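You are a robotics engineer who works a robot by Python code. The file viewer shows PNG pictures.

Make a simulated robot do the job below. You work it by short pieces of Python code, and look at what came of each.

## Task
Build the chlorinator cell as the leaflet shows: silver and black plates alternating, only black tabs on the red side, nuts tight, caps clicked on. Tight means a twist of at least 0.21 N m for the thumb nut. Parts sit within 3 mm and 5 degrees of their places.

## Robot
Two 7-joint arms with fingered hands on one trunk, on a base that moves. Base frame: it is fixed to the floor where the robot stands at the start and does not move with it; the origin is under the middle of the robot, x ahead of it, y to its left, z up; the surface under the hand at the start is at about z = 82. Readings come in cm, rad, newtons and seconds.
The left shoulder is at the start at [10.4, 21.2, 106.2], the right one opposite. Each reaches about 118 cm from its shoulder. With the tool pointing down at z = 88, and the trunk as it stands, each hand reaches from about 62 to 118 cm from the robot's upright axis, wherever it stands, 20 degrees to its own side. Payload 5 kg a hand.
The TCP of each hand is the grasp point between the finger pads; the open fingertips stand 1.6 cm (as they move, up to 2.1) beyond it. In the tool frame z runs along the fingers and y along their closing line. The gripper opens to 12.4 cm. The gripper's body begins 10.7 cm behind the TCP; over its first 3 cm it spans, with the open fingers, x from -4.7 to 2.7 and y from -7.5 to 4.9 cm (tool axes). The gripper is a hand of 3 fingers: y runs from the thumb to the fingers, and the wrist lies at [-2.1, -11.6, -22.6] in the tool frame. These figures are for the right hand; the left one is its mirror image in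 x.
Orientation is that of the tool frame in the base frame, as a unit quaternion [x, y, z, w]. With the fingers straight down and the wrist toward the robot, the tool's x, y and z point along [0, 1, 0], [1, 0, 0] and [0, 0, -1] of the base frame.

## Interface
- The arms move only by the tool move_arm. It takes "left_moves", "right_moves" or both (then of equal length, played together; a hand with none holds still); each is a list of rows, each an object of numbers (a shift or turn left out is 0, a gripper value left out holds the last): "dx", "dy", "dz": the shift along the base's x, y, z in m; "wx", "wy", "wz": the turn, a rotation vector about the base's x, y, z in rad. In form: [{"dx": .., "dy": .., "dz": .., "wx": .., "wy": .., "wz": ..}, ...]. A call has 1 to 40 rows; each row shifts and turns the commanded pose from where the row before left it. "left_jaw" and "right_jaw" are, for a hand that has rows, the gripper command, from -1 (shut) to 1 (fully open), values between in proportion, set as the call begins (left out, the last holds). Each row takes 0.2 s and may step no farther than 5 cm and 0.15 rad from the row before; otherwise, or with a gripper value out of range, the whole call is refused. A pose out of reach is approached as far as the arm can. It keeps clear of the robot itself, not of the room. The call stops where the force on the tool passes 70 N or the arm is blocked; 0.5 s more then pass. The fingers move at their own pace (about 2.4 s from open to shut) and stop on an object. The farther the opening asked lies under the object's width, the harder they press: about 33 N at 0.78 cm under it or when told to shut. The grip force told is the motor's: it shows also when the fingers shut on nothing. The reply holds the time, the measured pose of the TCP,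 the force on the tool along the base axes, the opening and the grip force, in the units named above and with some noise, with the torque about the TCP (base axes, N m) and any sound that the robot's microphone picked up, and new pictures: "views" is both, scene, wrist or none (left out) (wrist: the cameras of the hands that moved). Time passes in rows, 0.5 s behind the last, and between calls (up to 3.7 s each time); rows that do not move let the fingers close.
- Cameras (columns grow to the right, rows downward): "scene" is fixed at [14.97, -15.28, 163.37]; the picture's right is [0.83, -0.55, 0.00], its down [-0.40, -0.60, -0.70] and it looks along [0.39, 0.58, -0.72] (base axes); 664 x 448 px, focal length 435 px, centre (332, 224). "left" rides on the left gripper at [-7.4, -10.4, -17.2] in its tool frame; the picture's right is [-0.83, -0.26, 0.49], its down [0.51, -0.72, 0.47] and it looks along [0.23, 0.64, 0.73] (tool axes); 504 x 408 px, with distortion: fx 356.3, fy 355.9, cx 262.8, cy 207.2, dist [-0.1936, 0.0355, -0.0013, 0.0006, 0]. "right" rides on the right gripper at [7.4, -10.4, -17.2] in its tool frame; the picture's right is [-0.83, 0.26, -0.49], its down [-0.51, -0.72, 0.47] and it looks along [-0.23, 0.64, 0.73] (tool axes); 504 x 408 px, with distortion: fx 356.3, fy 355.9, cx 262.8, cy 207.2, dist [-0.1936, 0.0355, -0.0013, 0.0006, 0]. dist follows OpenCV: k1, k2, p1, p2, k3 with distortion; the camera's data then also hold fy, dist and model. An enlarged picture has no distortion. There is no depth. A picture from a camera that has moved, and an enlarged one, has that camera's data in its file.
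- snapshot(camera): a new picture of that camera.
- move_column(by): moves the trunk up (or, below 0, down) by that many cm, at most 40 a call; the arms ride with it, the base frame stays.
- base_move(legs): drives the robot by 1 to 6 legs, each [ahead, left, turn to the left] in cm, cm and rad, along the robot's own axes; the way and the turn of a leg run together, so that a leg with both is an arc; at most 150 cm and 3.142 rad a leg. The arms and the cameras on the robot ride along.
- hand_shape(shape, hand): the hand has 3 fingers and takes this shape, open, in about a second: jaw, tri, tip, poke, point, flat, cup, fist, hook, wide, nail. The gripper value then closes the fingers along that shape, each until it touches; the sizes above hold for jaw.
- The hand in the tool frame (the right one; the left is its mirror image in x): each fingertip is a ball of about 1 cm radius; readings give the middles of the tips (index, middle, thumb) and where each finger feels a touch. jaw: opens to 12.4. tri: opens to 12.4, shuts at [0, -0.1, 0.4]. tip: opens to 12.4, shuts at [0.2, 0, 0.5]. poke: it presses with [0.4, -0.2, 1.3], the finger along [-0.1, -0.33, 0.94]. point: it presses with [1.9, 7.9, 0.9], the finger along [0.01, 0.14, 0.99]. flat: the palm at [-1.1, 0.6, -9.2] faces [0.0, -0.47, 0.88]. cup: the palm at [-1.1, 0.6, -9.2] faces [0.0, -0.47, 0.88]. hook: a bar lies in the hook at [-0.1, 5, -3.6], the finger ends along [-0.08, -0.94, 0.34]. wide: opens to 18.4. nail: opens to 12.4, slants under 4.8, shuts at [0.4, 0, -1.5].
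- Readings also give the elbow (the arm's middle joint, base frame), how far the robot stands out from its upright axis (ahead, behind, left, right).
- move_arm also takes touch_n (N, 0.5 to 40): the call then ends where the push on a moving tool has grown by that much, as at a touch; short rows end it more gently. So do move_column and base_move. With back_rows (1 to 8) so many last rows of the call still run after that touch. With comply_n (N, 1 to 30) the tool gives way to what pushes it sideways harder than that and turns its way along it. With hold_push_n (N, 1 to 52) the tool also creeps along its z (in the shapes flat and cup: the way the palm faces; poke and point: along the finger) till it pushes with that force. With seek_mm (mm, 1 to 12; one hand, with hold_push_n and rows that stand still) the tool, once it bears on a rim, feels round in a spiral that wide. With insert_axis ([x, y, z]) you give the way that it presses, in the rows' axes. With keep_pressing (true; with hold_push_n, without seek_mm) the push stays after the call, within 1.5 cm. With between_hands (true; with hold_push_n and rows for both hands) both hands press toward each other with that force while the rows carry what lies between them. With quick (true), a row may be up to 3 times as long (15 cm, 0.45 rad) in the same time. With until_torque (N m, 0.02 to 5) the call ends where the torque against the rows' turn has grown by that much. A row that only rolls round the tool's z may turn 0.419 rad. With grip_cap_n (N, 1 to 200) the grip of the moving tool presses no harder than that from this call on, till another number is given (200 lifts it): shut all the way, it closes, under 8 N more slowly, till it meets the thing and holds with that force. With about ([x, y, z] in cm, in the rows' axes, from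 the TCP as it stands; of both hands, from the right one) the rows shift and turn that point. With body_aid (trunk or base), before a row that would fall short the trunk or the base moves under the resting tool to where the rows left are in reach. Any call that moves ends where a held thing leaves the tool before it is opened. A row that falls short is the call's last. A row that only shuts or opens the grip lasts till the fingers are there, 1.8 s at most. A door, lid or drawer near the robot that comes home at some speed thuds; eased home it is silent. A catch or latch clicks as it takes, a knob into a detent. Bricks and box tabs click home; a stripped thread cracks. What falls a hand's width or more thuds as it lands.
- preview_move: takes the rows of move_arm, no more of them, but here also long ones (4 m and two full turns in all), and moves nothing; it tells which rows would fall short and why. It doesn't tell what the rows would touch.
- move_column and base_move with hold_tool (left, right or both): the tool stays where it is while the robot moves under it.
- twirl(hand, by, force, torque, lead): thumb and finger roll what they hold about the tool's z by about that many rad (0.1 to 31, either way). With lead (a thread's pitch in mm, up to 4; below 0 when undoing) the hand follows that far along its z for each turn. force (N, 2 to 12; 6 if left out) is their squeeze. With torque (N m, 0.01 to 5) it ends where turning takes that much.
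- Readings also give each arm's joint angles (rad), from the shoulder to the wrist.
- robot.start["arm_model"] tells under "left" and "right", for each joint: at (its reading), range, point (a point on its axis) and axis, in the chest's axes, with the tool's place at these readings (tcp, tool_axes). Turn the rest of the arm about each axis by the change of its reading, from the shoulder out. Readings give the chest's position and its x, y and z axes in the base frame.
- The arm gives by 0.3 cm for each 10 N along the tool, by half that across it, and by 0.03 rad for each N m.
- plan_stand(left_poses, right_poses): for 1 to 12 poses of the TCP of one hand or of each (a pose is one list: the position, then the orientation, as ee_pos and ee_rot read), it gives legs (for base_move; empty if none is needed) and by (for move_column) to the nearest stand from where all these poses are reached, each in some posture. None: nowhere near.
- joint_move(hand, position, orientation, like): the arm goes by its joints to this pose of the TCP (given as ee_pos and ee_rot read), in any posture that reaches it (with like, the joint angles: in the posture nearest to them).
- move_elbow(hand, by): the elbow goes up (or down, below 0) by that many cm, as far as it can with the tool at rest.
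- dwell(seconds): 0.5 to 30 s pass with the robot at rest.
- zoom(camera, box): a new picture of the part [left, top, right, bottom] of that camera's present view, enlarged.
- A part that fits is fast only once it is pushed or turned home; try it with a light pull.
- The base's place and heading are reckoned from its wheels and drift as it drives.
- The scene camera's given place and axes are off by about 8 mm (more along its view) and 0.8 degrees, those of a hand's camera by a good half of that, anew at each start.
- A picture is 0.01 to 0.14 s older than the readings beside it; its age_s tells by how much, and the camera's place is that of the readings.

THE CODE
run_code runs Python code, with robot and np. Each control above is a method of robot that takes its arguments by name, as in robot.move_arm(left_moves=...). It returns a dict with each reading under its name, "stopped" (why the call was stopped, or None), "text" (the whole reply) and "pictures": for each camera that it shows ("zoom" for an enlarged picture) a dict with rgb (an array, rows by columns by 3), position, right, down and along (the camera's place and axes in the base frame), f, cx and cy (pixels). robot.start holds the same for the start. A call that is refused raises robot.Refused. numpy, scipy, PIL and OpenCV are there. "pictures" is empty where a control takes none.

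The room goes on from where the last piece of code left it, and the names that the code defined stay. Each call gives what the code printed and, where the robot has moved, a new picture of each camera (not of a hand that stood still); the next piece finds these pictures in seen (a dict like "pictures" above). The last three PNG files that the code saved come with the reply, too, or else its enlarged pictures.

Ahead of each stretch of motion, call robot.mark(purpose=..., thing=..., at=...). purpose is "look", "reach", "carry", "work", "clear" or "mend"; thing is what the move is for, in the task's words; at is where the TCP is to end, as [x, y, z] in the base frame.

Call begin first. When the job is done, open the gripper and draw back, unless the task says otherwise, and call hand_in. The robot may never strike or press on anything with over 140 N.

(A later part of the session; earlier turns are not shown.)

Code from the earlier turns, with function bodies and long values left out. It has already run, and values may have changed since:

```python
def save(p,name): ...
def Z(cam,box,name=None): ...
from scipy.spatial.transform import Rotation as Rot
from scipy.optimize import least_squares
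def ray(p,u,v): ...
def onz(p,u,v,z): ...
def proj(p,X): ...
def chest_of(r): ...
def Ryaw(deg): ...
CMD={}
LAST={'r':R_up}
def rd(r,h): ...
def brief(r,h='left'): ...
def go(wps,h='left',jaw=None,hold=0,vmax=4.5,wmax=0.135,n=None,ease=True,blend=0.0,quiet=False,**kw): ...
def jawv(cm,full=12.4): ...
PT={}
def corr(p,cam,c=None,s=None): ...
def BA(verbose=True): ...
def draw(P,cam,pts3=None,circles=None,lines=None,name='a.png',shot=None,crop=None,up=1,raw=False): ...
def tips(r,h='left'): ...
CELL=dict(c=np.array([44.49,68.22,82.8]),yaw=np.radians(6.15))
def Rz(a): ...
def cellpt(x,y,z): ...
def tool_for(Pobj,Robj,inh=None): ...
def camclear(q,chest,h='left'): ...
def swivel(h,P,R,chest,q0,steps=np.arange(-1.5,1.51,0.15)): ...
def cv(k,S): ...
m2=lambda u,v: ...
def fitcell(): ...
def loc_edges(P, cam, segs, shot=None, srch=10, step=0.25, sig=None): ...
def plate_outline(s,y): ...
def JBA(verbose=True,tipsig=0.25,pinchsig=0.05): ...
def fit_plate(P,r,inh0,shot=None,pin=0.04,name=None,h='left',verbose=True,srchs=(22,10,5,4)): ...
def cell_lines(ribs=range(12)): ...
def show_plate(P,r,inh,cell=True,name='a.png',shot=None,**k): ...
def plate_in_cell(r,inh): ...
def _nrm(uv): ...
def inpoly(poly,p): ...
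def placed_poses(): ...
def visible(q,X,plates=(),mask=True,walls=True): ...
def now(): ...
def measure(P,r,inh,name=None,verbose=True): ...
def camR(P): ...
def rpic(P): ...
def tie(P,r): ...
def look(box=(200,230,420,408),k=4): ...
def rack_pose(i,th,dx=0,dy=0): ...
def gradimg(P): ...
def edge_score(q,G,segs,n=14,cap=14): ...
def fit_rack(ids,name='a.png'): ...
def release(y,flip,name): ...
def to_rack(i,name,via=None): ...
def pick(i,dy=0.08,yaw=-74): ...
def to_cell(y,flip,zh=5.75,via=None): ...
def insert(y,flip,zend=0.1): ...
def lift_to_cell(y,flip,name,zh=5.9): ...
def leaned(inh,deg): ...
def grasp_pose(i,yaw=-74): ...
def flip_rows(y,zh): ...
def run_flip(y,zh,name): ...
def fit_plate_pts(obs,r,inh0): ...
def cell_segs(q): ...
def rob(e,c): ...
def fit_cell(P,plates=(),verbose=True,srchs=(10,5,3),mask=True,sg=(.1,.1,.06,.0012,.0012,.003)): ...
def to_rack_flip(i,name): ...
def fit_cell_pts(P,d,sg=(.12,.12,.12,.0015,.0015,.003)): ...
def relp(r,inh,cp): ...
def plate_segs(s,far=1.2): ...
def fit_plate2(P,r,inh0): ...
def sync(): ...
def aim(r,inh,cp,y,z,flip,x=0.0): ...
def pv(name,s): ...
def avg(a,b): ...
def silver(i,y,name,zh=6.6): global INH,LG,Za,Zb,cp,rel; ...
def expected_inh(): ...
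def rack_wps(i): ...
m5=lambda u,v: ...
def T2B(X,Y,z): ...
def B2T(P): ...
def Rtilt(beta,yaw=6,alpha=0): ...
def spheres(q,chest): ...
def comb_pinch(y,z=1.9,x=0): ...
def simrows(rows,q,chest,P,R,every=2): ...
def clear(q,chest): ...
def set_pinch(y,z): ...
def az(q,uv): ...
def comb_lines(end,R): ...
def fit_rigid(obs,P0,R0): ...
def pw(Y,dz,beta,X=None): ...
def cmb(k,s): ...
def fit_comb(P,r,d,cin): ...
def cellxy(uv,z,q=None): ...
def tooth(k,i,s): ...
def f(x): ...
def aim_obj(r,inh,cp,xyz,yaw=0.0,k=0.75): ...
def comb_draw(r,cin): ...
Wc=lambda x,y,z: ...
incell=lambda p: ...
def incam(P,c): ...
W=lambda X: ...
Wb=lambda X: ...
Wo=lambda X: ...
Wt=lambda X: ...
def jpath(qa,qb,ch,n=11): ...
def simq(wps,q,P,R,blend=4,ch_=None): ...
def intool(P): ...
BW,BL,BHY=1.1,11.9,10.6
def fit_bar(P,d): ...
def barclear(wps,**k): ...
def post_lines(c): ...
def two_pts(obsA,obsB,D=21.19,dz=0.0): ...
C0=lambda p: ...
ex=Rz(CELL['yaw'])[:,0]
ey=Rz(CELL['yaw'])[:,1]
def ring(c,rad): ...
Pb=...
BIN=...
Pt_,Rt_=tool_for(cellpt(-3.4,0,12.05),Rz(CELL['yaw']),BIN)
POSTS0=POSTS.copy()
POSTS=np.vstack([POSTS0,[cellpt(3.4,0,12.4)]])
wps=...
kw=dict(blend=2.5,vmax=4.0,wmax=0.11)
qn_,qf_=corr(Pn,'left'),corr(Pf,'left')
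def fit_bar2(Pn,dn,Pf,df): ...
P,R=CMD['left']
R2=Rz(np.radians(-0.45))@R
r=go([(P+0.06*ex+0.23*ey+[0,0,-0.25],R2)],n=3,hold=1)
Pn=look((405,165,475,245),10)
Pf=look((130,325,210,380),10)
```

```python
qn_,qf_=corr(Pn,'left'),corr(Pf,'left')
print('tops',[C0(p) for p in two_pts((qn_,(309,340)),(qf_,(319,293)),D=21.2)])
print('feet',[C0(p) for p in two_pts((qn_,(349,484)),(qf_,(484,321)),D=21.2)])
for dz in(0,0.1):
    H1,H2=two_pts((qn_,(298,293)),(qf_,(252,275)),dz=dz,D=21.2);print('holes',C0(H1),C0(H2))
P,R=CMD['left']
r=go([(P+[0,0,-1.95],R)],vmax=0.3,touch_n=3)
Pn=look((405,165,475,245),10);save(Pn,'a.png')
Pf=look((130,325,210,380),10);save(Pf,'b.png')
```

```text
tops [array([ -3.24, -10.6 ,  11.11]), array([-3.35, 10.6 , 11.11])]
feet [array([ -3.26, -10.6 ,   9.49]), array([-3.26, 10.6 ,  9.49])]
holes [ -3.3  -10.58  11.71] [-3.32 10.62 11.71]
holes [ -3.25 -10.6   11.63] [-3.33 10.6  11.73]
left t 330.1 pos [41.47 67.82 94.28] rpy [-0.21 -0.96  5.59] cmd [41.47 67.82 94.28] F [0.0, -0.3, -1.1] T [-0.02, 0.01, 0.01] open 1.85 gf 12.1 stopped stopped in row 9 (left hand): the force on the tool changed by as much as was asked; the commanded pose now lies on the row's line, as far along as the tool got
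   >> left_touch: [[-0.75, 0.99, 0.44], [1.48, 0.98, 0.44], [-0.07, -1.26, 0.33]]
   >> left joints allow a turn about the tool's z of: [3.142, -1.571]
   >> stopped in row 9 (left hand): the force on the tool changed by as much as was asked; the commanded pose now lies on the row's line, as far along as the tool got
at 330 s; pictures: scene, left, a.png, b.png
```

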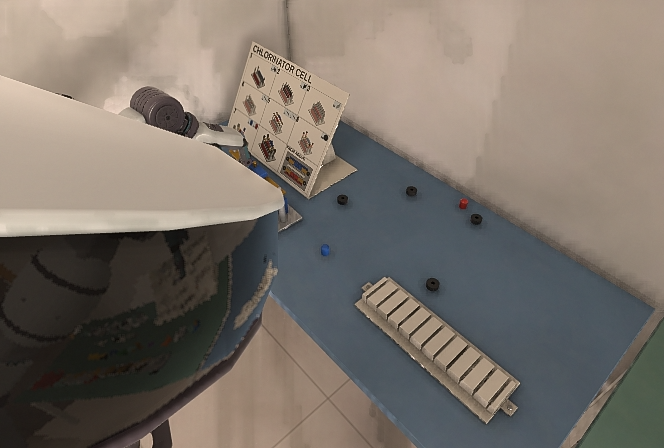

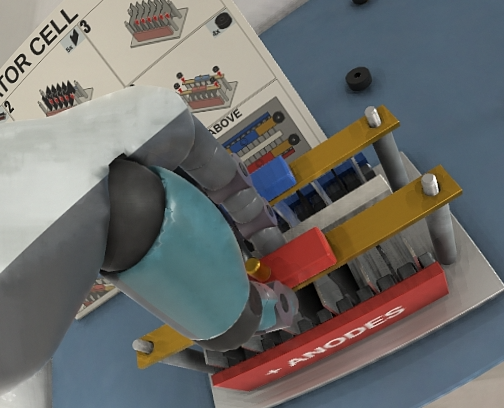

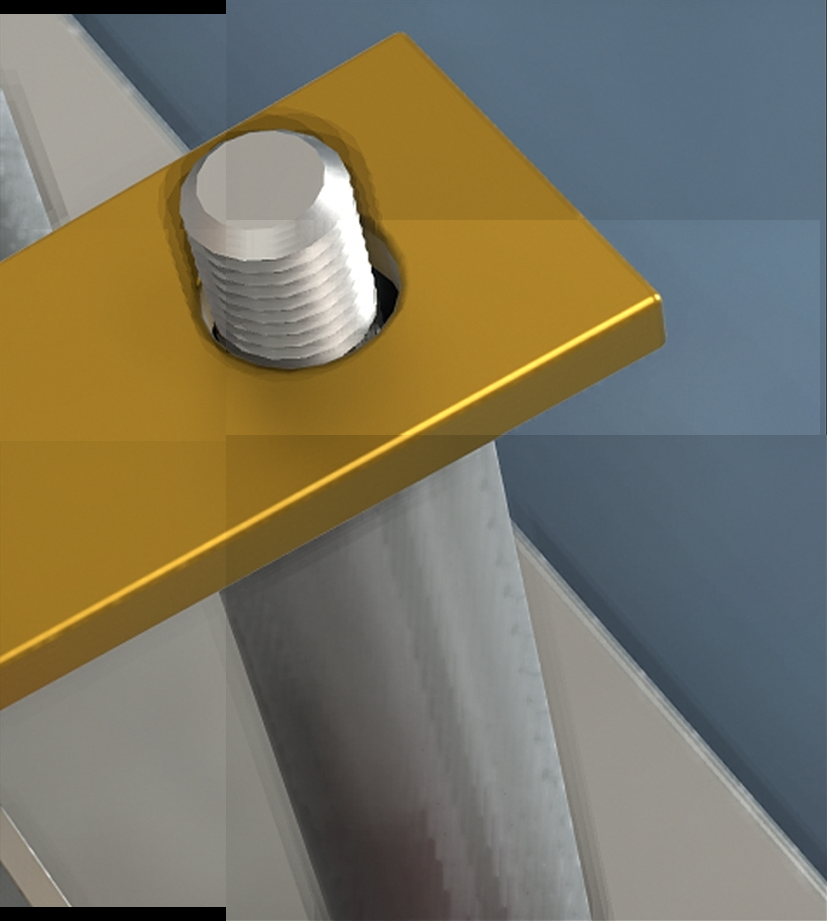

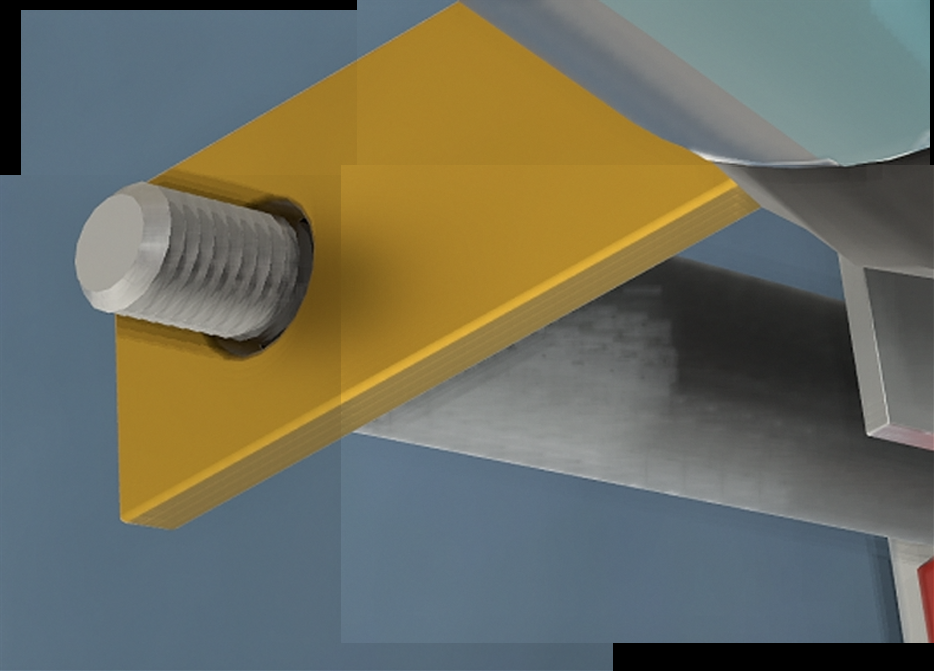

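```python
Z('scene',[322,185,362,215],'a.png');Z('left',[340,60,380,100],'b.png')
POSTS=np.vstack([POSTS0,[cellpt(3.4,0,12.4),cellpt(-3.4,0,12.4)]])
P,R=CMD['left'];q0=np.array(r['left_joint angles']);ch=chest_of(r)
A=PT['nutA']
for th in (6,-10,-30,-50):
    wps=[(P+[0,0,5],R),(np.array([54,58,99.]),Ryaw((th+6)/2)),(A+[-1,0,8],Ryaw(th)),(A+[0,0,0],Ryaw(th))]
    qe=simq(wps,q0,P,R,blend=3);print(th,clear(qe,ch))
```

```text
end q [ 0.42  1.   -0.11  1.71  0.81 -1.02  0.33] elbow [ 11.  61. 105.] min clear leaf/wall/table/cell [ 2.8 23.   3.9  3.7] margin 0.45 max step 0.18 rows 12
6 leaf 2.9 palm2 | wall 23.0 pip | table 3.9 pip | cell 4.0 fore13
  end q [ 0.45  1.03 -0.12  1.64  1.08 -0.96 -0.06] elbow [ 11.  62. 107.] min clear leaf/wall/table/cell [ 2.6 23.1  3.9  3.7] margin 0.46 max step 0.2 rows 12
-10 leaf 2.6 palm | wall 23.1 pip | table 3.9 pip | cell 4.4 fore13
  end q [ 0.54  1.04 -0.18  1.52  1.38 -1.02 -0.57] elbow [ 13.  62. 108.] min clear leaf/wall/table/cell [ 1.6 23.6  3.9  3.7] margin 0.48 max step 0.23 rows 12
-30 leaf 1.6 palm | wall 23.6 palm2 | table 3.9 pip | cell 4.1 fore18
  end q [ 0.67  1.02 -0.26  1.38  1.57 -1.19 -1.  ] elbow [ 17.  62. 108.] min clear leaf/wall/table/cell [ 0.7 23.7  3.9  3.7] margin 0.48 max step 0.26 rows 12
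-50 leaf 0.7 palm | wall 23.7 palm2 | table 3.9 pip | cell 3.7 fore18
at 330 s; pictures: a.png, b.png
```

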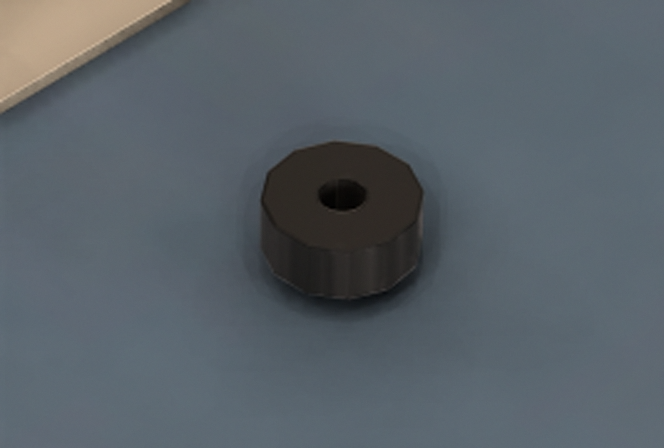

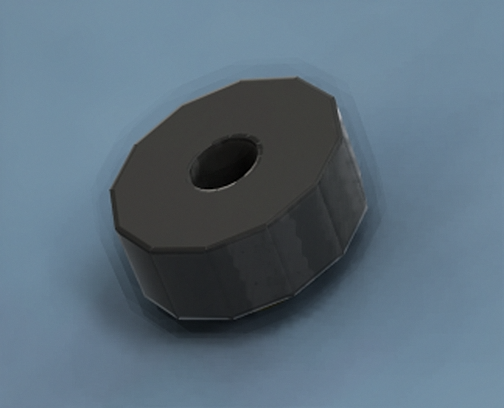

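```python
th=12
P,R=CMD['left']
wps=[(P+[0,0,5.5],R),(np.array([53,58,99.5]),Ryaw(8)),(A+[-1.5,-0.5,9],Ryaw(th)),(A+[0,0,4.5],Ryaw(th))]
qe=simq(wps+[(A,Ryaw(th))],q0,P,R,blend=3);print(th,clear(qe,ch))
robot.mark(purpose="clear",thing="red bus bar",at=list(P+[0,0,5.5]))
r=go([(P,R)],jaw=jawv(3.6),n=1,hold=1,quiet=True)
robot.mark(purpose="reach",thing="thumb nut",at=list(A))
r=go(wps,blend=3,vmax=4)
r=robot.hand_shape(shape='tip',hand='left');LAST['r']=r;brief(r);print(r['left_fingertips'],r['left_elbow'])
Pb=look((100,70,504,408),3);save(Pb,'a.png')
```

```text
end q [ 0.43  1.   -0.12  1.73  0.72 -1.05  0.48] elbow [ 11.  61. 105.] min clear leaf/wall/table/cell [ 2.7 23.1  3.9  3.7] margin 0.43 max step 0.2 rows 12
12 leaf 2.7 palm2 | wall 23.1 pip | table 3.9 pip | cell 3.9 fore13
left t 334.5 pos [66.32 55.76 88.19] rpy [ 0.16 -0.02 12.02] cmd [66.467 55.688 88.162] F [1.0, -0.5, 0.4] T [0.0, 0.0, 0.0] open 3.57 gf 0.0 stopped None
   >> left joints allow a turn about the tool's z of: [3.316, -1.396]
left t 335.4 pos [66.3  55.77 88.18] rpy [-0.03 -0.32 12.02] cmd [66.467 55.688 88.162] F [0.5, -0.4, 0.0] T [0.03, -0.01, 0.02] open 11.79 gf 0.0 stopped None
[[-0.04, 6.99, 0.38], [1.33, -0.16, -5.27], [0.07, -7.08, 0.25]] [10.69, 61.45, 105.69]
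at 340 s; pictures: scene, left, a.png
```

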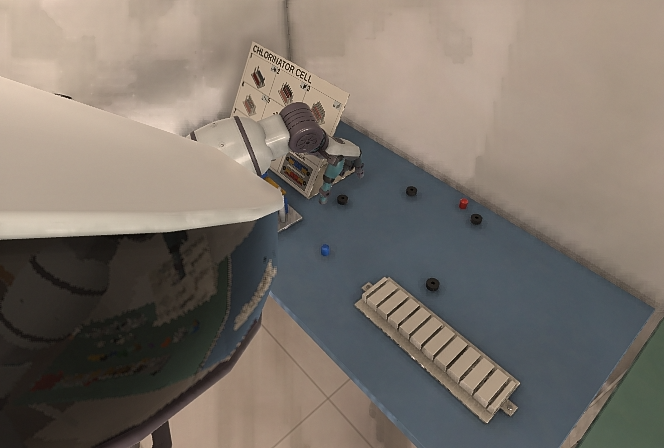

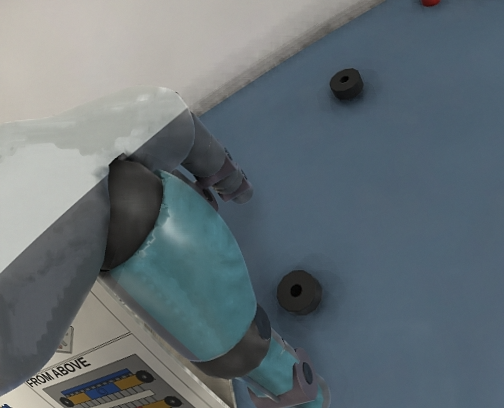

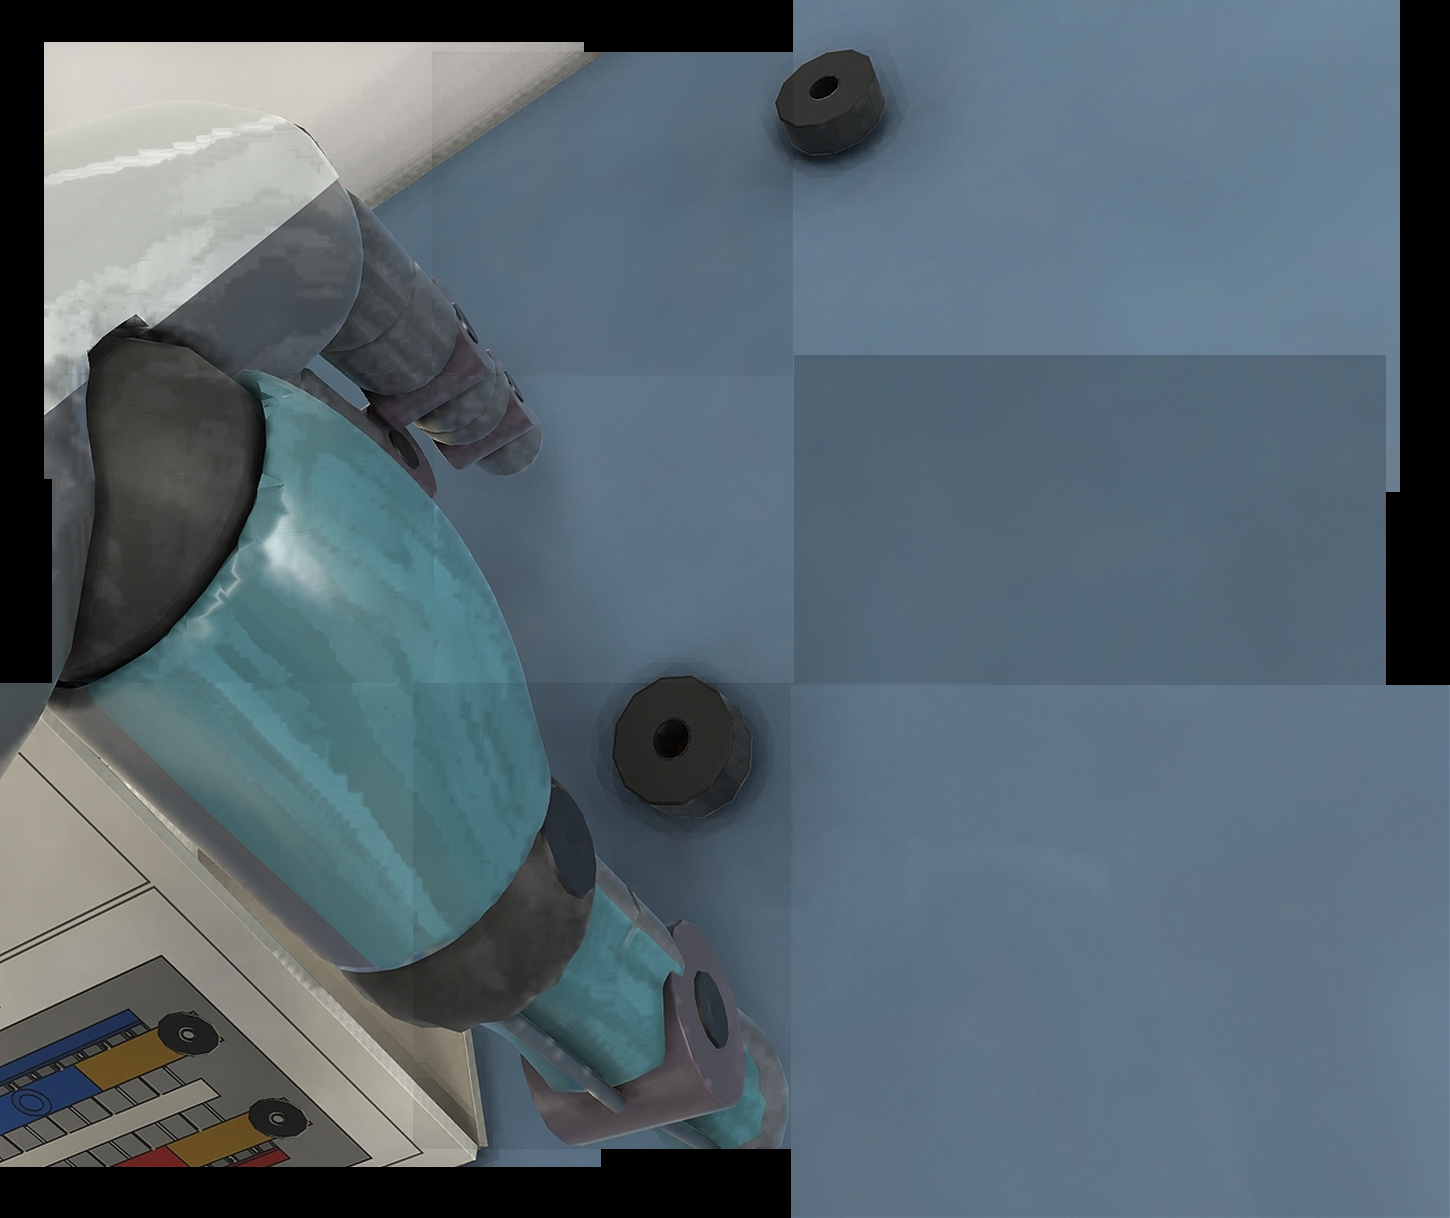

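```python
Pn=look((268,260,332,324),12);save(Pn,'a.png')
q=corr(Pb,'left');print(onz(q,672,739,83.66),onz(q,824,87,83.66))
```

```text
[66.476 55.776 83.66 ] [84.495 47.92  83.66 ]
at 345 s; pictures: a.png
```

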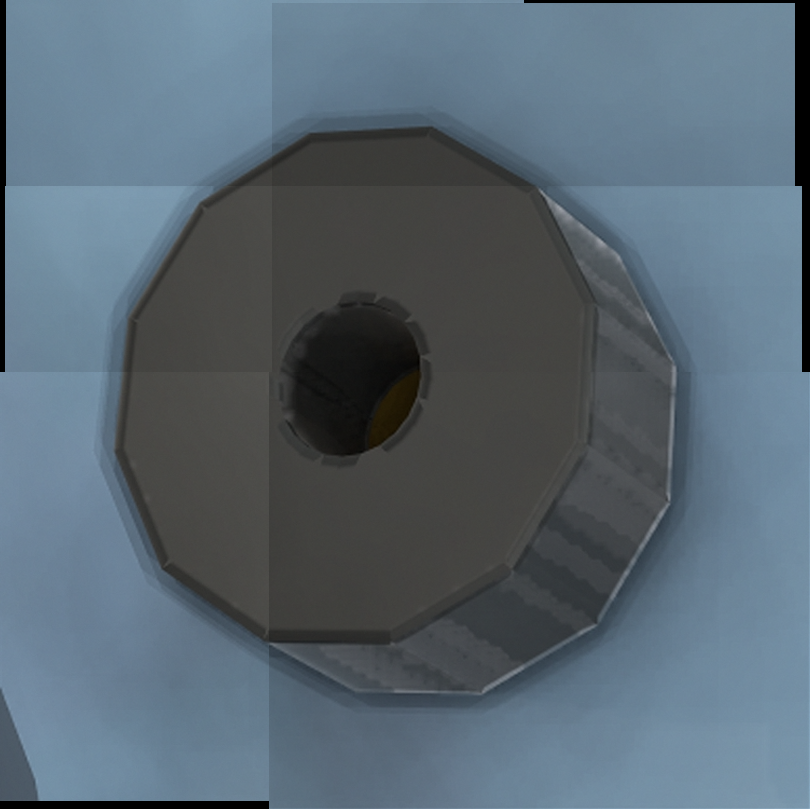

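```python
q=corr(Pn,'left')
V=np.array([onz(q,*uv,83.62) for uv in [(310,133),(432,127),(538,187),(597,305),(587,448),(514,573),(393,643),(266,641),(161,567),(115,452),(129,318),(201,204)]])
c=V.mean(0);print(c,np.linalg.norm((V-c)[:,:2],axis=1).round(2));ang=np.degrees(np.arctan2((V-c)[:,1],(V-c)[:,0]));print((ang%30).round(1))
for a,b in [(3,(676,368)),(4,(669,501)),(5,(598,624)),(6,(483,692))]:
    o,d=ray(q,*b);t=((V[a]-o)[:2]@d[:2])/(d[:2]@d[:2]);print((o+t*d).round(2))
print(np.linalg.norm(onz(q,283,380,83.62)-onz(q,422,380,83.62)))
pt,Rt=rd(r,'left');print(Rt.T@(c-pt))
```

```text
[66.502 55.816 83.62 ] [1.51 1.5  1.5  1.5  1.5  1.52 1.5  1.49 1.5  1.5  1.51 1.5 ]
[ 0.7  1.   0.8  0.2 29.9  0.4  0.7  1.1 29.8  0.7  0.5  0.5]
[66.51 54.31 82.46]
[65.77 54.49 82.48]
[65.21 55.04 82.48]
[65.02 55.78 82.45]
0.8593888591623667
[0.005 0.181 4.561]
at 345 s; pictures: none, as the robot has not moved
```

```python
def nut_pose(c,th,z=83.62,xo=-0.1,yo=-0.1):
    R=Ryaw(th);return np.array([c[0],c[1],z])-xo*R[:,0]-yo*R[:,1],R
def rel_target(G,RG):
    pt,Rt=rd(LAST['r'],'left');P,R=CMD['left'];return P+(G-pt),RG@Rt.T@R
G,RG=nut_pose(c,15.5);Pg,Rg=rel_target(G,RG)
r=go([(Pg+[0,0,2.2],Rg),(Pg,Rg)],jaw=jawv(4.4),vmax=0.9,touch_n=4,blend=0.5)
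print(r['left_fingertips'],G)
Pn=look((215,215,325,345),6);save(Pn,'a.png')
```

```text
left t 349.2 pos [66.72 55.98 83.68] rpy [ 0.27  0.21 15.53] cmd [66.738 55.857 83.602] F [-0.1, -0.4, 1.4] T [0.0, -0.02, -0.02] open 4.42 gf 0.1 stopped None
   >> left_touch: [[-0.49, 3.46, 1.68], -, -]
   >> left joints allow a turn about the tool's z of: [3.316, -3.665]
[[-0.12, 3.14, 0.45], [1.37, -0.37, -5.76], [-0.05, -3.3, 0.21]] [66.571 55.939 83.62 ]
at 349 s; pictures: scene, left, a.png
```

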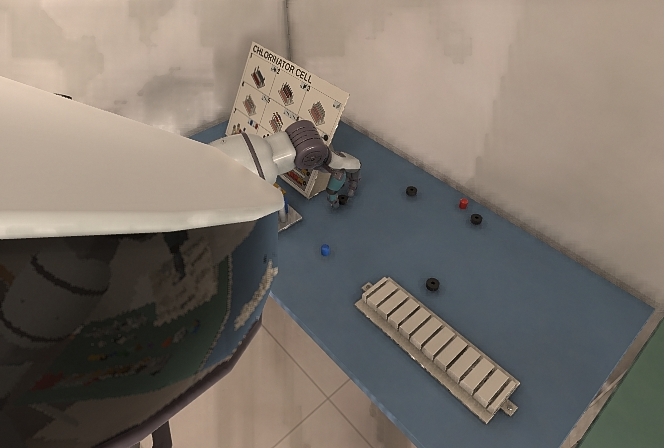

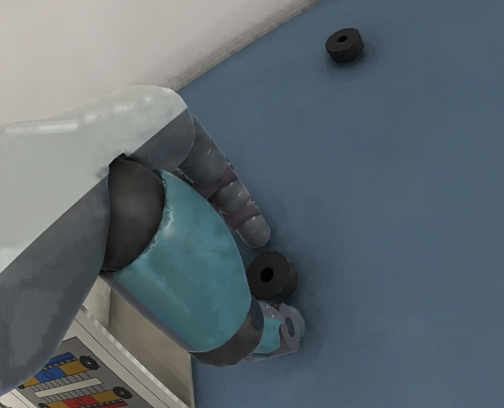

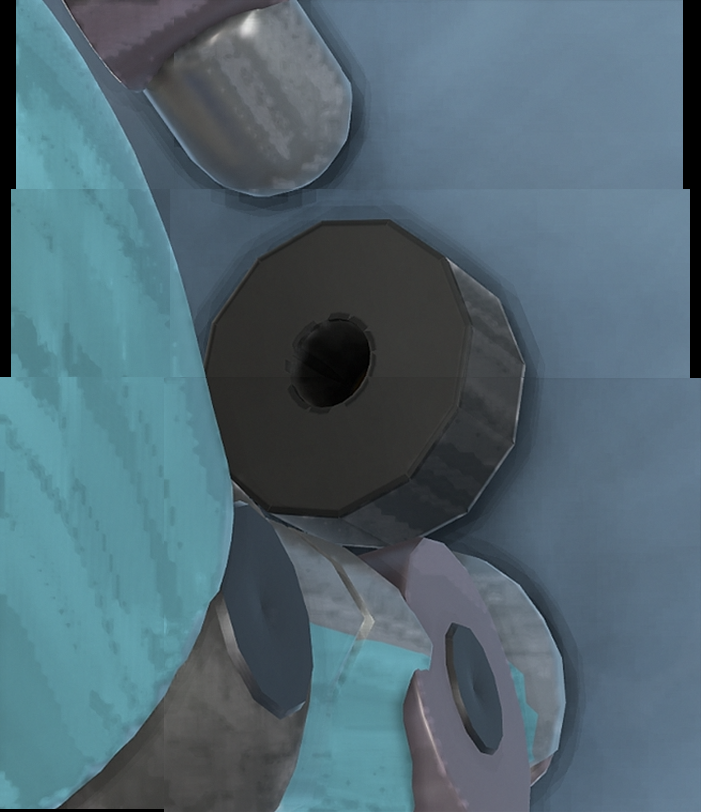

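```python
q=corr(Pn,'left');pt,Rt=rd(r,'left');c=onz(q,332,363,83.66);it=Rt.T@(c-pt);print(it)
P,R=CMD['left'];dl=Rt@np.array([it[0]+0.1,it[1]+0.12,0]);dl[2]=0.1
r=go([(P+dl,R)],jaw=-1,n=1,hold=5,grip_cap_n=6)
print(r['left_fingertips'])
if 2.3<r['left_opening']<3.2:
    robot.mark(purpose="carry",thing="thumb nut",at=list(cellpt(3.4,-10.6,12.5)))
    P,R=CMD['left']
    r=go([(P+[0,0,3.0],R)],vmax=1.5,hold=1)
    Pn=look((215,215,325,345),6);save(Pn,'a.png')
```

```text
[-0.122 -0.328  0.021]
left t 350.9 pos [66.38 55.99 83.78] rpy [ 0.36  0.28 15.53] cmd [66.543 55.781 83.702] F [-0.4, 0.3, 0.0] T [0.01, 0.01, 0.02] open 2.51 gf 6.9 stopped None
   >> left_touch: [[-0.14, 1.31, 0.48], -, [-0.14, -1.66, 0.27]]
   >> left joints allow a turn about the tool's z of: [3.316, -1.396]
[[-0.22, 2.04, 0.6], [1.31, -0.47, -6.26], [-0.08, -2.34, 0.31]]
left t 352.3 pos [66.35 55.75 86.63] rpy [ 0.27  0.21 15.53] cmd [66.543 55.781 86.702] F [0.3, 0.1, -0.5] T [-0.02, -0.02, 0.0] open 2.47 gf 6.5 stopped None
   >> left_touch: [[-0.13, 1.29, 0.44], -, [-0.04, -1.56, 0.3]]
   >> left joints allow a turn about the tool's z of: [3.316, -1.396]
at 352 s; pictures: scene, left, a.png
```

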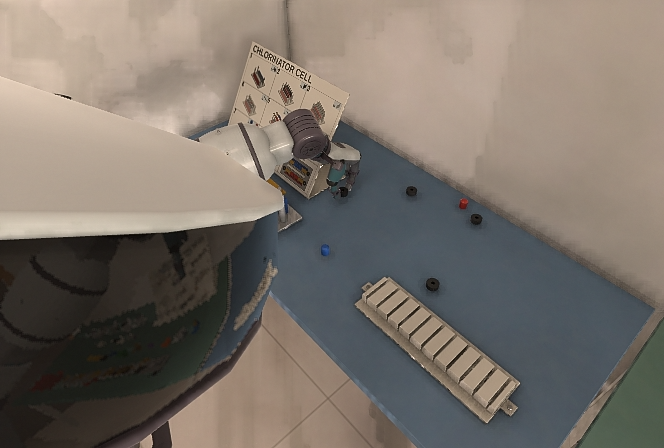

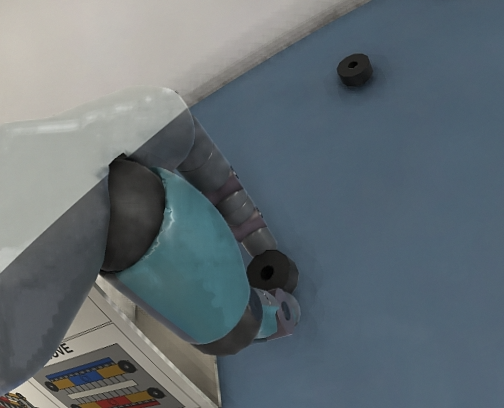

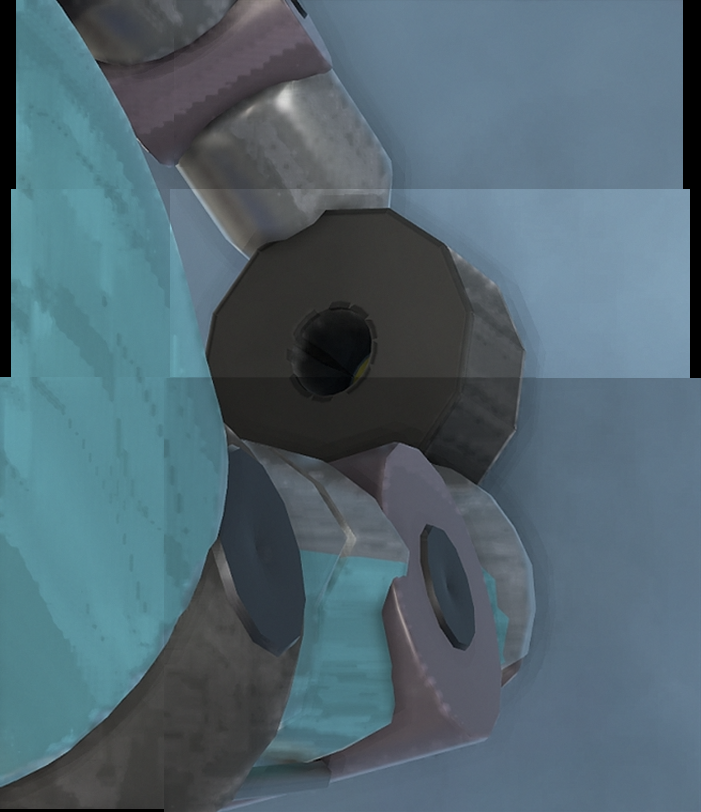

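```python
RT0=np.array([[0,1,0],[1,0,0],[0,0,-1.]])
def nutv(k,z=0): a=np.radians(-15-30*k);return (1.5*np.cos(a),1.5*np.sin(a),z)
def fit_nut(P,top,bot,hole):
    d=[(nutv(k,-0.03),uv) for k,uv in top.items()]+[(nutv(k,-1.18),uv) for k,uv in bot.items()]+[((0,0,0),hole)]
    q=intool(P);X=np.array([a for a,b in d]);U=np.array([b for a,b in d]);P0=np.array([-0.1,-0.15,0.05])
    def f(x):
        R=RT0@Rot.from_rotvec(x[3:]).as_matrix();return np.concatenate([(proj(q,X@R.T+P0+x[:3])-U).ravel()/1.5,[x[2]/0.08]])
    s=least_squares(f,np.zeros(6));Po=P0+s.x[:3];Ro=RT0@Rot.from_rotvec(s.x[3:]).as_matrix()
    print('res',(s.fun*1.5).round(1));print('nut top in tool',Po,np.degrees(s.x[3:]).round(1),'bottom',Po+Ro@[0,0,-1.64]);return [Po,Ro]
NIN=fit_nut(Pn,{0:(326,210),1:(390,208),2:(446,245),3:(473,314),4:(460,394),10:(214,314)},{2:(495,283),3:(524,348),4:(516,429)},(333,351))
S1=cellpt(3.4,-10.6,11.2)
Rn=Ryaw(6)
nb=NIN[0]+NIN[1]@[0,0,-1.64]
Pt_=S1+[0,0,1.2]-Rn@nb;print(Pt_)
wps=[(np.array([63,55.5,94.]),Ryaw(12)),(Pt_+[5,-0.5,2.2],Ryaw(7)),(Pt_+[0,0,1.5],Rn),(Pt_,Rn)]
simq(wps,np.array(r['left_joint angles']),*CMD['left'],blend=2.5)
r=go(wps,blend=2.5,vmax=3.5,hold=1)
print(r['left_joint angles'],r['left_elbow'])
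Pb=look((100,70,504,408),3);save(Pb,'a.png')
```

```text
res [-3.9 -0.   0.   0.  -0.4 -0.3 -0.3 -1.2  1.8  0.6  0.8 -1.2  2.9  0.5  1.1  1.7 -0.5 -0.3 -1.8 -0.   2.4]
nut top in tool [-0.091 -0.114  0.18 ] [-0.9 -1.5  0.2] bottom [-0.117 -0.072  1.819]
[49.207 58.14  97.088]
  end q [-0.19  0.97  0.67  2.13  0.99 -1.24  0.25] elbow [ -5.  62. 108.] min clear leaf/wall/table/cell [ 2.7 23.6  8.1  5.8] margin 0.39 max step 0.19 rows 8
left t 354.6 pos [49.03 58.07 97.01] rpy [ 0.08 -0.09  5.84] cmd [49.207 58.14  97.088] F [-0.1, 0.1, 0.2] T [0.0, 0.0, 0.0] open 2.47 gf 5.7 stopped None
   >> left_touch: [[-0.12, 1.3, 0.43], -, [-0.06, -1.64, 0.26]]
   >> left joints allow a turn about the tool's z of: [3.491, -1.745]
[-0.161, 0.949, 0.667, 2.128, 0.988, -1.264, 0.234] [-5.31, 61.24, 106.77]
at 355 s; pictures: scene, left, a.png
```

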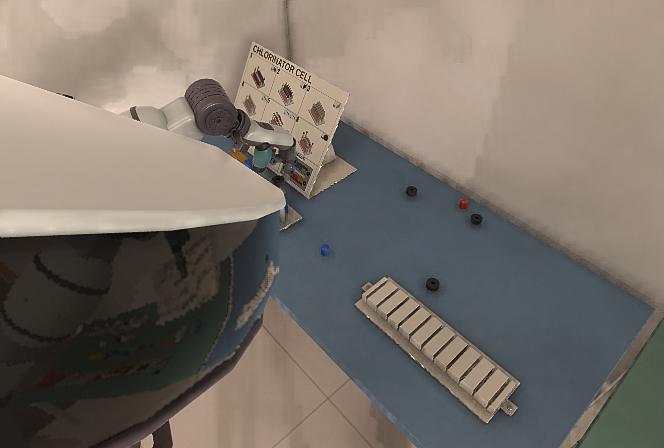

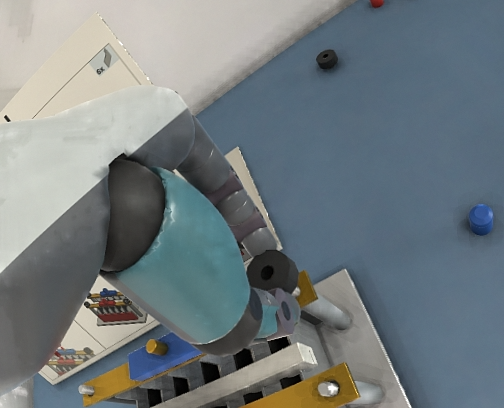

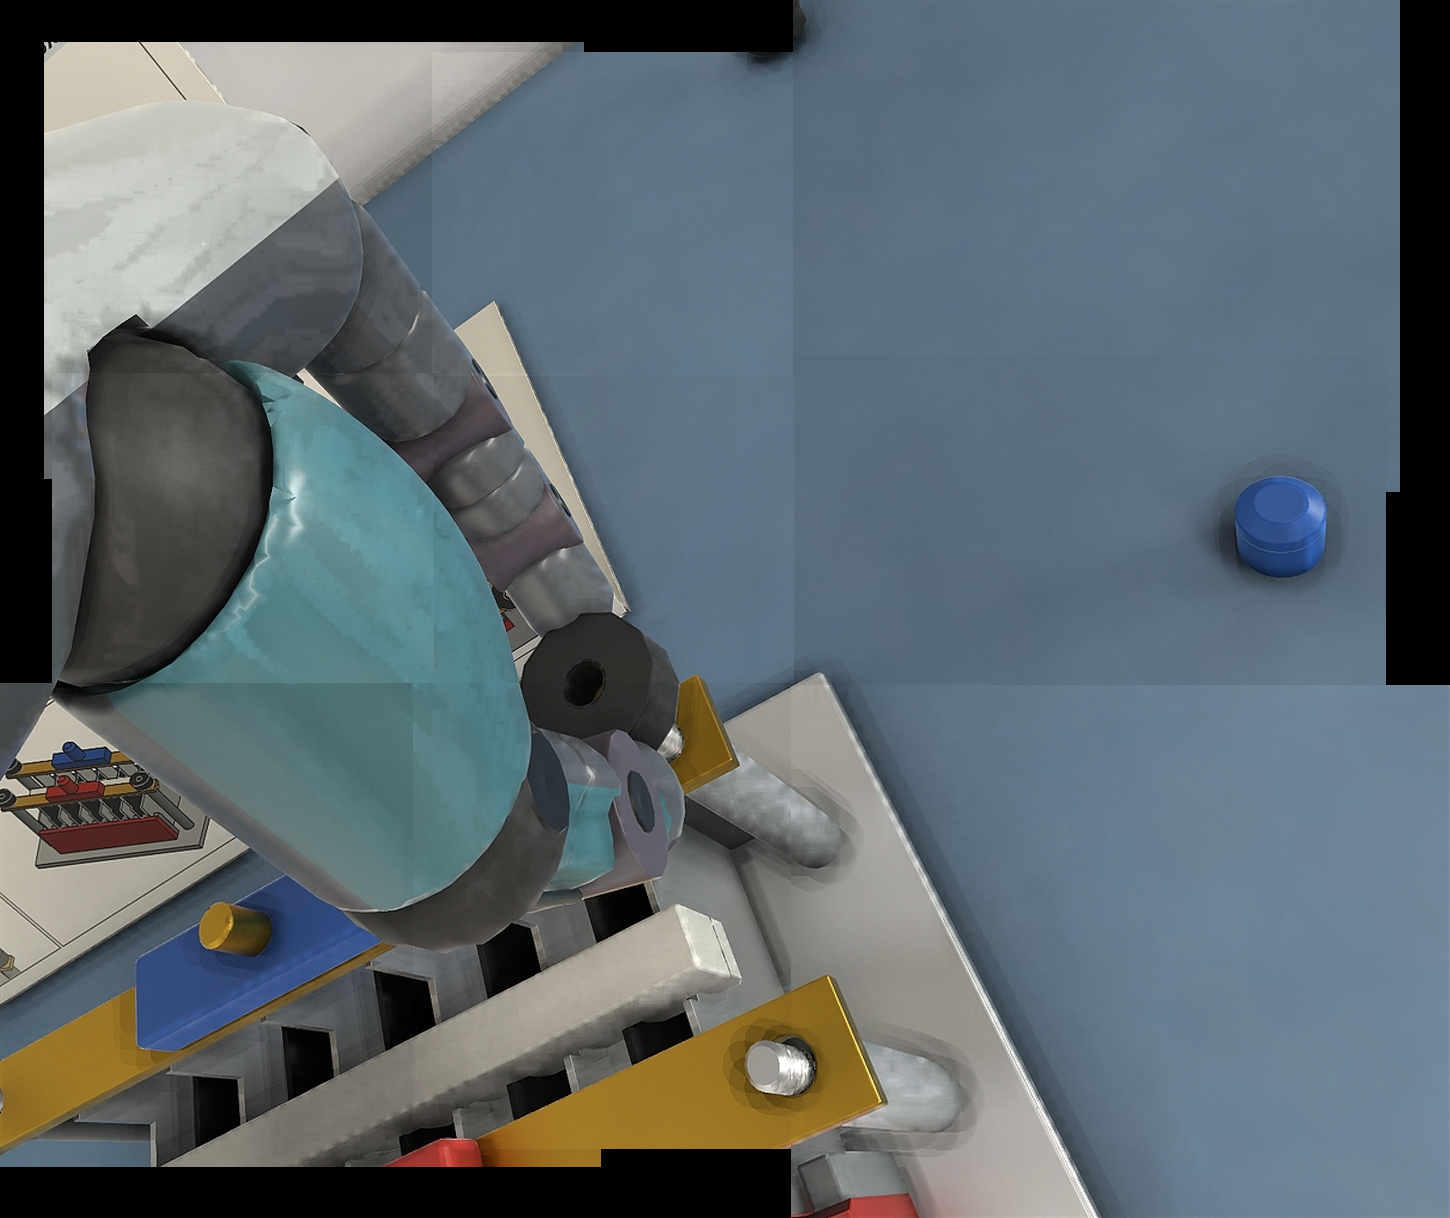

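```python
Pf=look((65,375,115,408),12);save(Pf,'a.png')
Pn=look((265,250,385,408),7);save(Pn,'b.png')
```

```text
at 355 s; pictures: a.png, b.png
```

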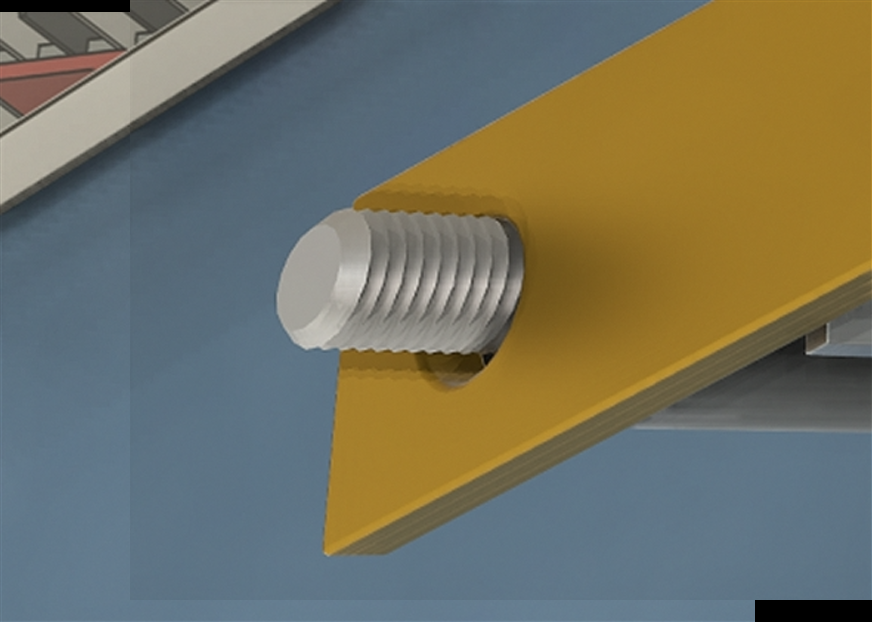

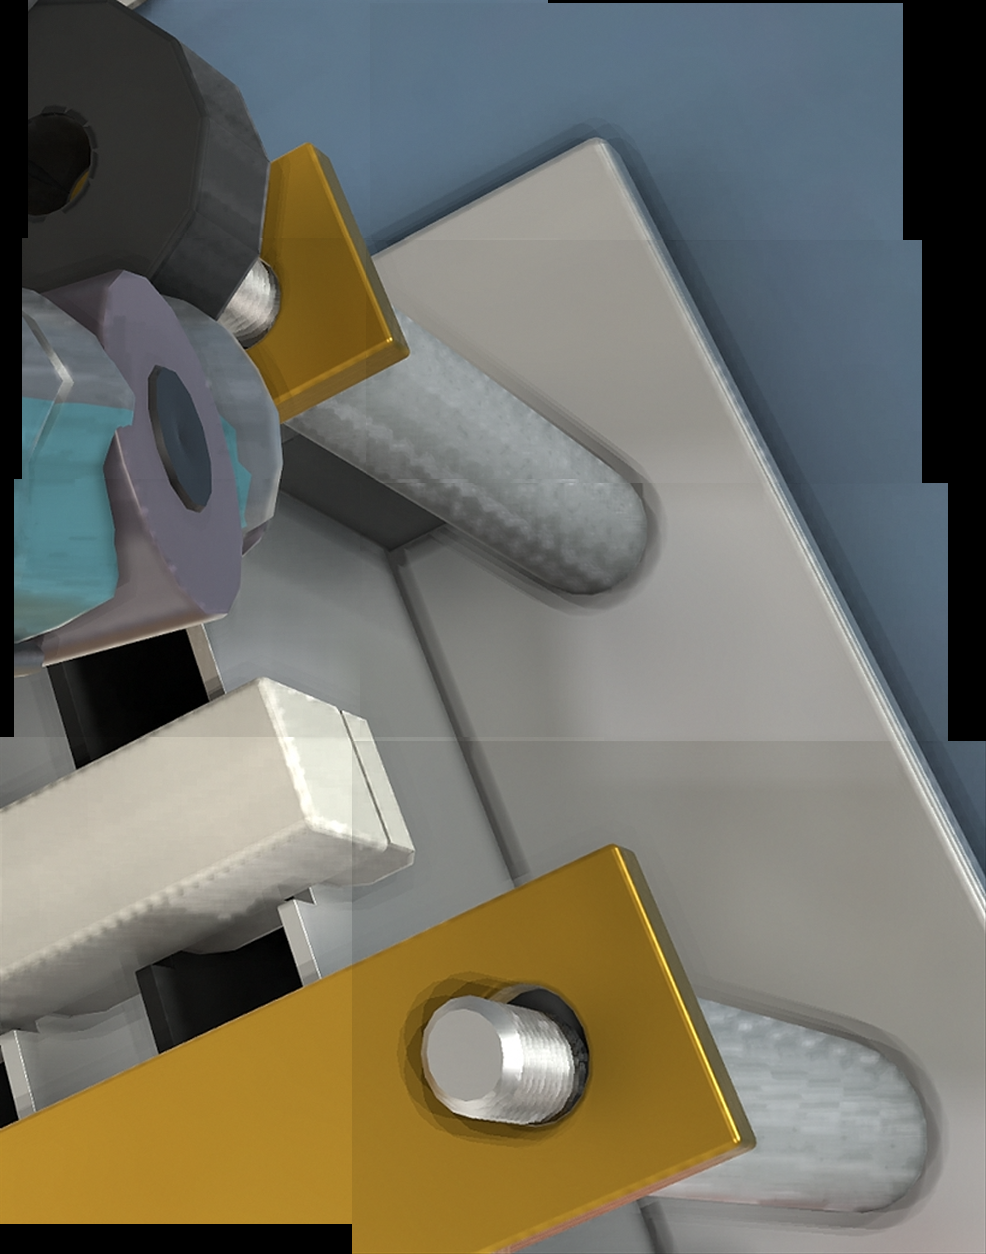

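```python
def fit_cell2(obs,sg=(.3,.3,.25,.004,.004,.004)):
    C0_=Rz(CELL['yaw']);c0=CELL['c']
    pose_=lambda x:(c0+C0_@x[:3],C0_@Rot.from_rotvec(x[3:]).as_matrix())
    qs=[corr(P,'left') for P,d,s in obs]
    def res(x):
        o,R=pose_(x);return np.concatenate([(proj(q,np.array([a for a,b in d])@R.T+o)-np.array([b for a,b in d])).ravel()/s for q,(P,d,s) in zip(qs,obs)])
    s=least_squares(lambda x:np.concatenate([res(x),x/np.array(sg)]),np.zeros(6),x_scale=np.array(sg),loss='soft_l1')
    print(res(s.x).round(1));print('cell shift',s.x[:3],s.x[3:]*1000);return pose_(s.x)
PX,PY=3.4,10.6
cp=fit_cell2([(Pn,[((-PX,-PY,11.2),(466,1055)),((PX,-PY,0),(590,531)),((-PX,-PY,0),(858,1124)),((PX,-PY,9.93),(238,302))],3),(Pf,[((PX,PY,11.2),(307,282))],4)])
def stud_lines(c):
    L=[]
    for sx in(-1,1):
        for sy in(-1,1):
            for rad,hh in((.3,11.2),(.4,9.93),(.8,0)):
                L.append((np.array([(sx*PX+rad*np.cos(t),sy*PY+rad*np.sin(t),hh) for t in np.linspace(0,6.284,30)])@c[1].T+c[0],(255,0,0)))
    return L
draw(Pn,'left',lines=stud_lines(cp),name='a.png')
def nut_off(sx,sy,NIN,cp):
    pt,Rt=rd(LAST['r'],'left');nb=pt+Rt@(NIN[0]+NIN[1]@[0,0,-1.64]);S=cp[0]+cp[1]@[sx*PX,sy*PY,11.2]
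    print('stud - nut bottom (base)',S-nb);return S-nb
e=nut_off(1,-1,NIN,cp)
```

```text
[ 0.4  0.4 -0.8 -0.9 -1.1  1.1  0.3 -2.5  0.4  0.3]
cell shift [-0.095  0.043  0.022] [-2.425  2.658 -1.473]
stud - nut bottom (base) [ 0.088  0.123 -1.083]
at 355 s; pictures: a.png
```

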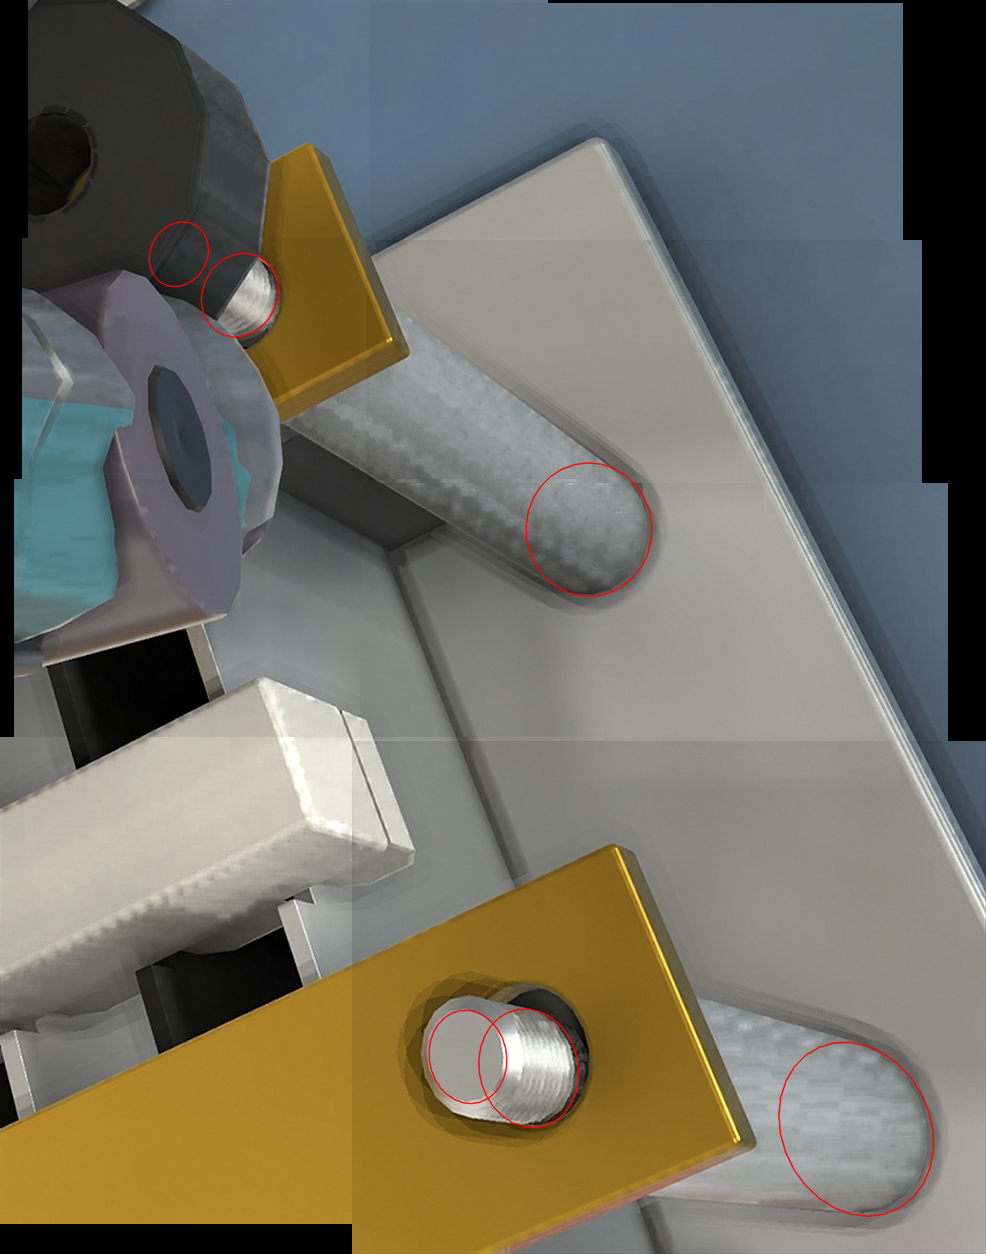

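```python
P,R=CMD['left'];p0,_=rd(r,'left');d=np.array([0.07,0.12,0])
r=go([(P+d+[0,0,-0.6],R),(P+d+[0,0,-2.4],R)],vmax=0.25,touch_n=2.5)
print(rd(r,'left')[0]-p0,r['left_fingertips'])
Pn=look((215,215,385,408),6);save(Pn,'a.png')
```

```text
left t 357.1 pos [49.11 58.35 95.3 ] rpy [0.   0.   5.84] cmd [49.11 58.35 95.3 ] F [1.5, -1.0, 0.7] T [-0.04, -0.03, -0.02] open 2.47 gf 5.9 stopped stopped in row 10 (left hand): the force on the tool changed by as much as was asked; the commanded pose now lies on the row's line, as far along as the tool got
   >> left_touch: [[-0.08, 1.39, 0.52], -, [-0.22, -1.48, 0.29]]
   >> left joints allow a turn about the tool's z of: [3.491, -2.269]
   >> stopped in row 10 (left hand): the force on the tool changed by as much as was asked; the commanded pose now lies on the row's line, as far along as the tool got
[ 0.08  0.28 -1.71] [[-0.24, 2.14, 0.57], [1.33, -0.23, -7.11], [-0.06, -2.46, 0.31]]
at 357 s; pictures: scene, left, a.png
```

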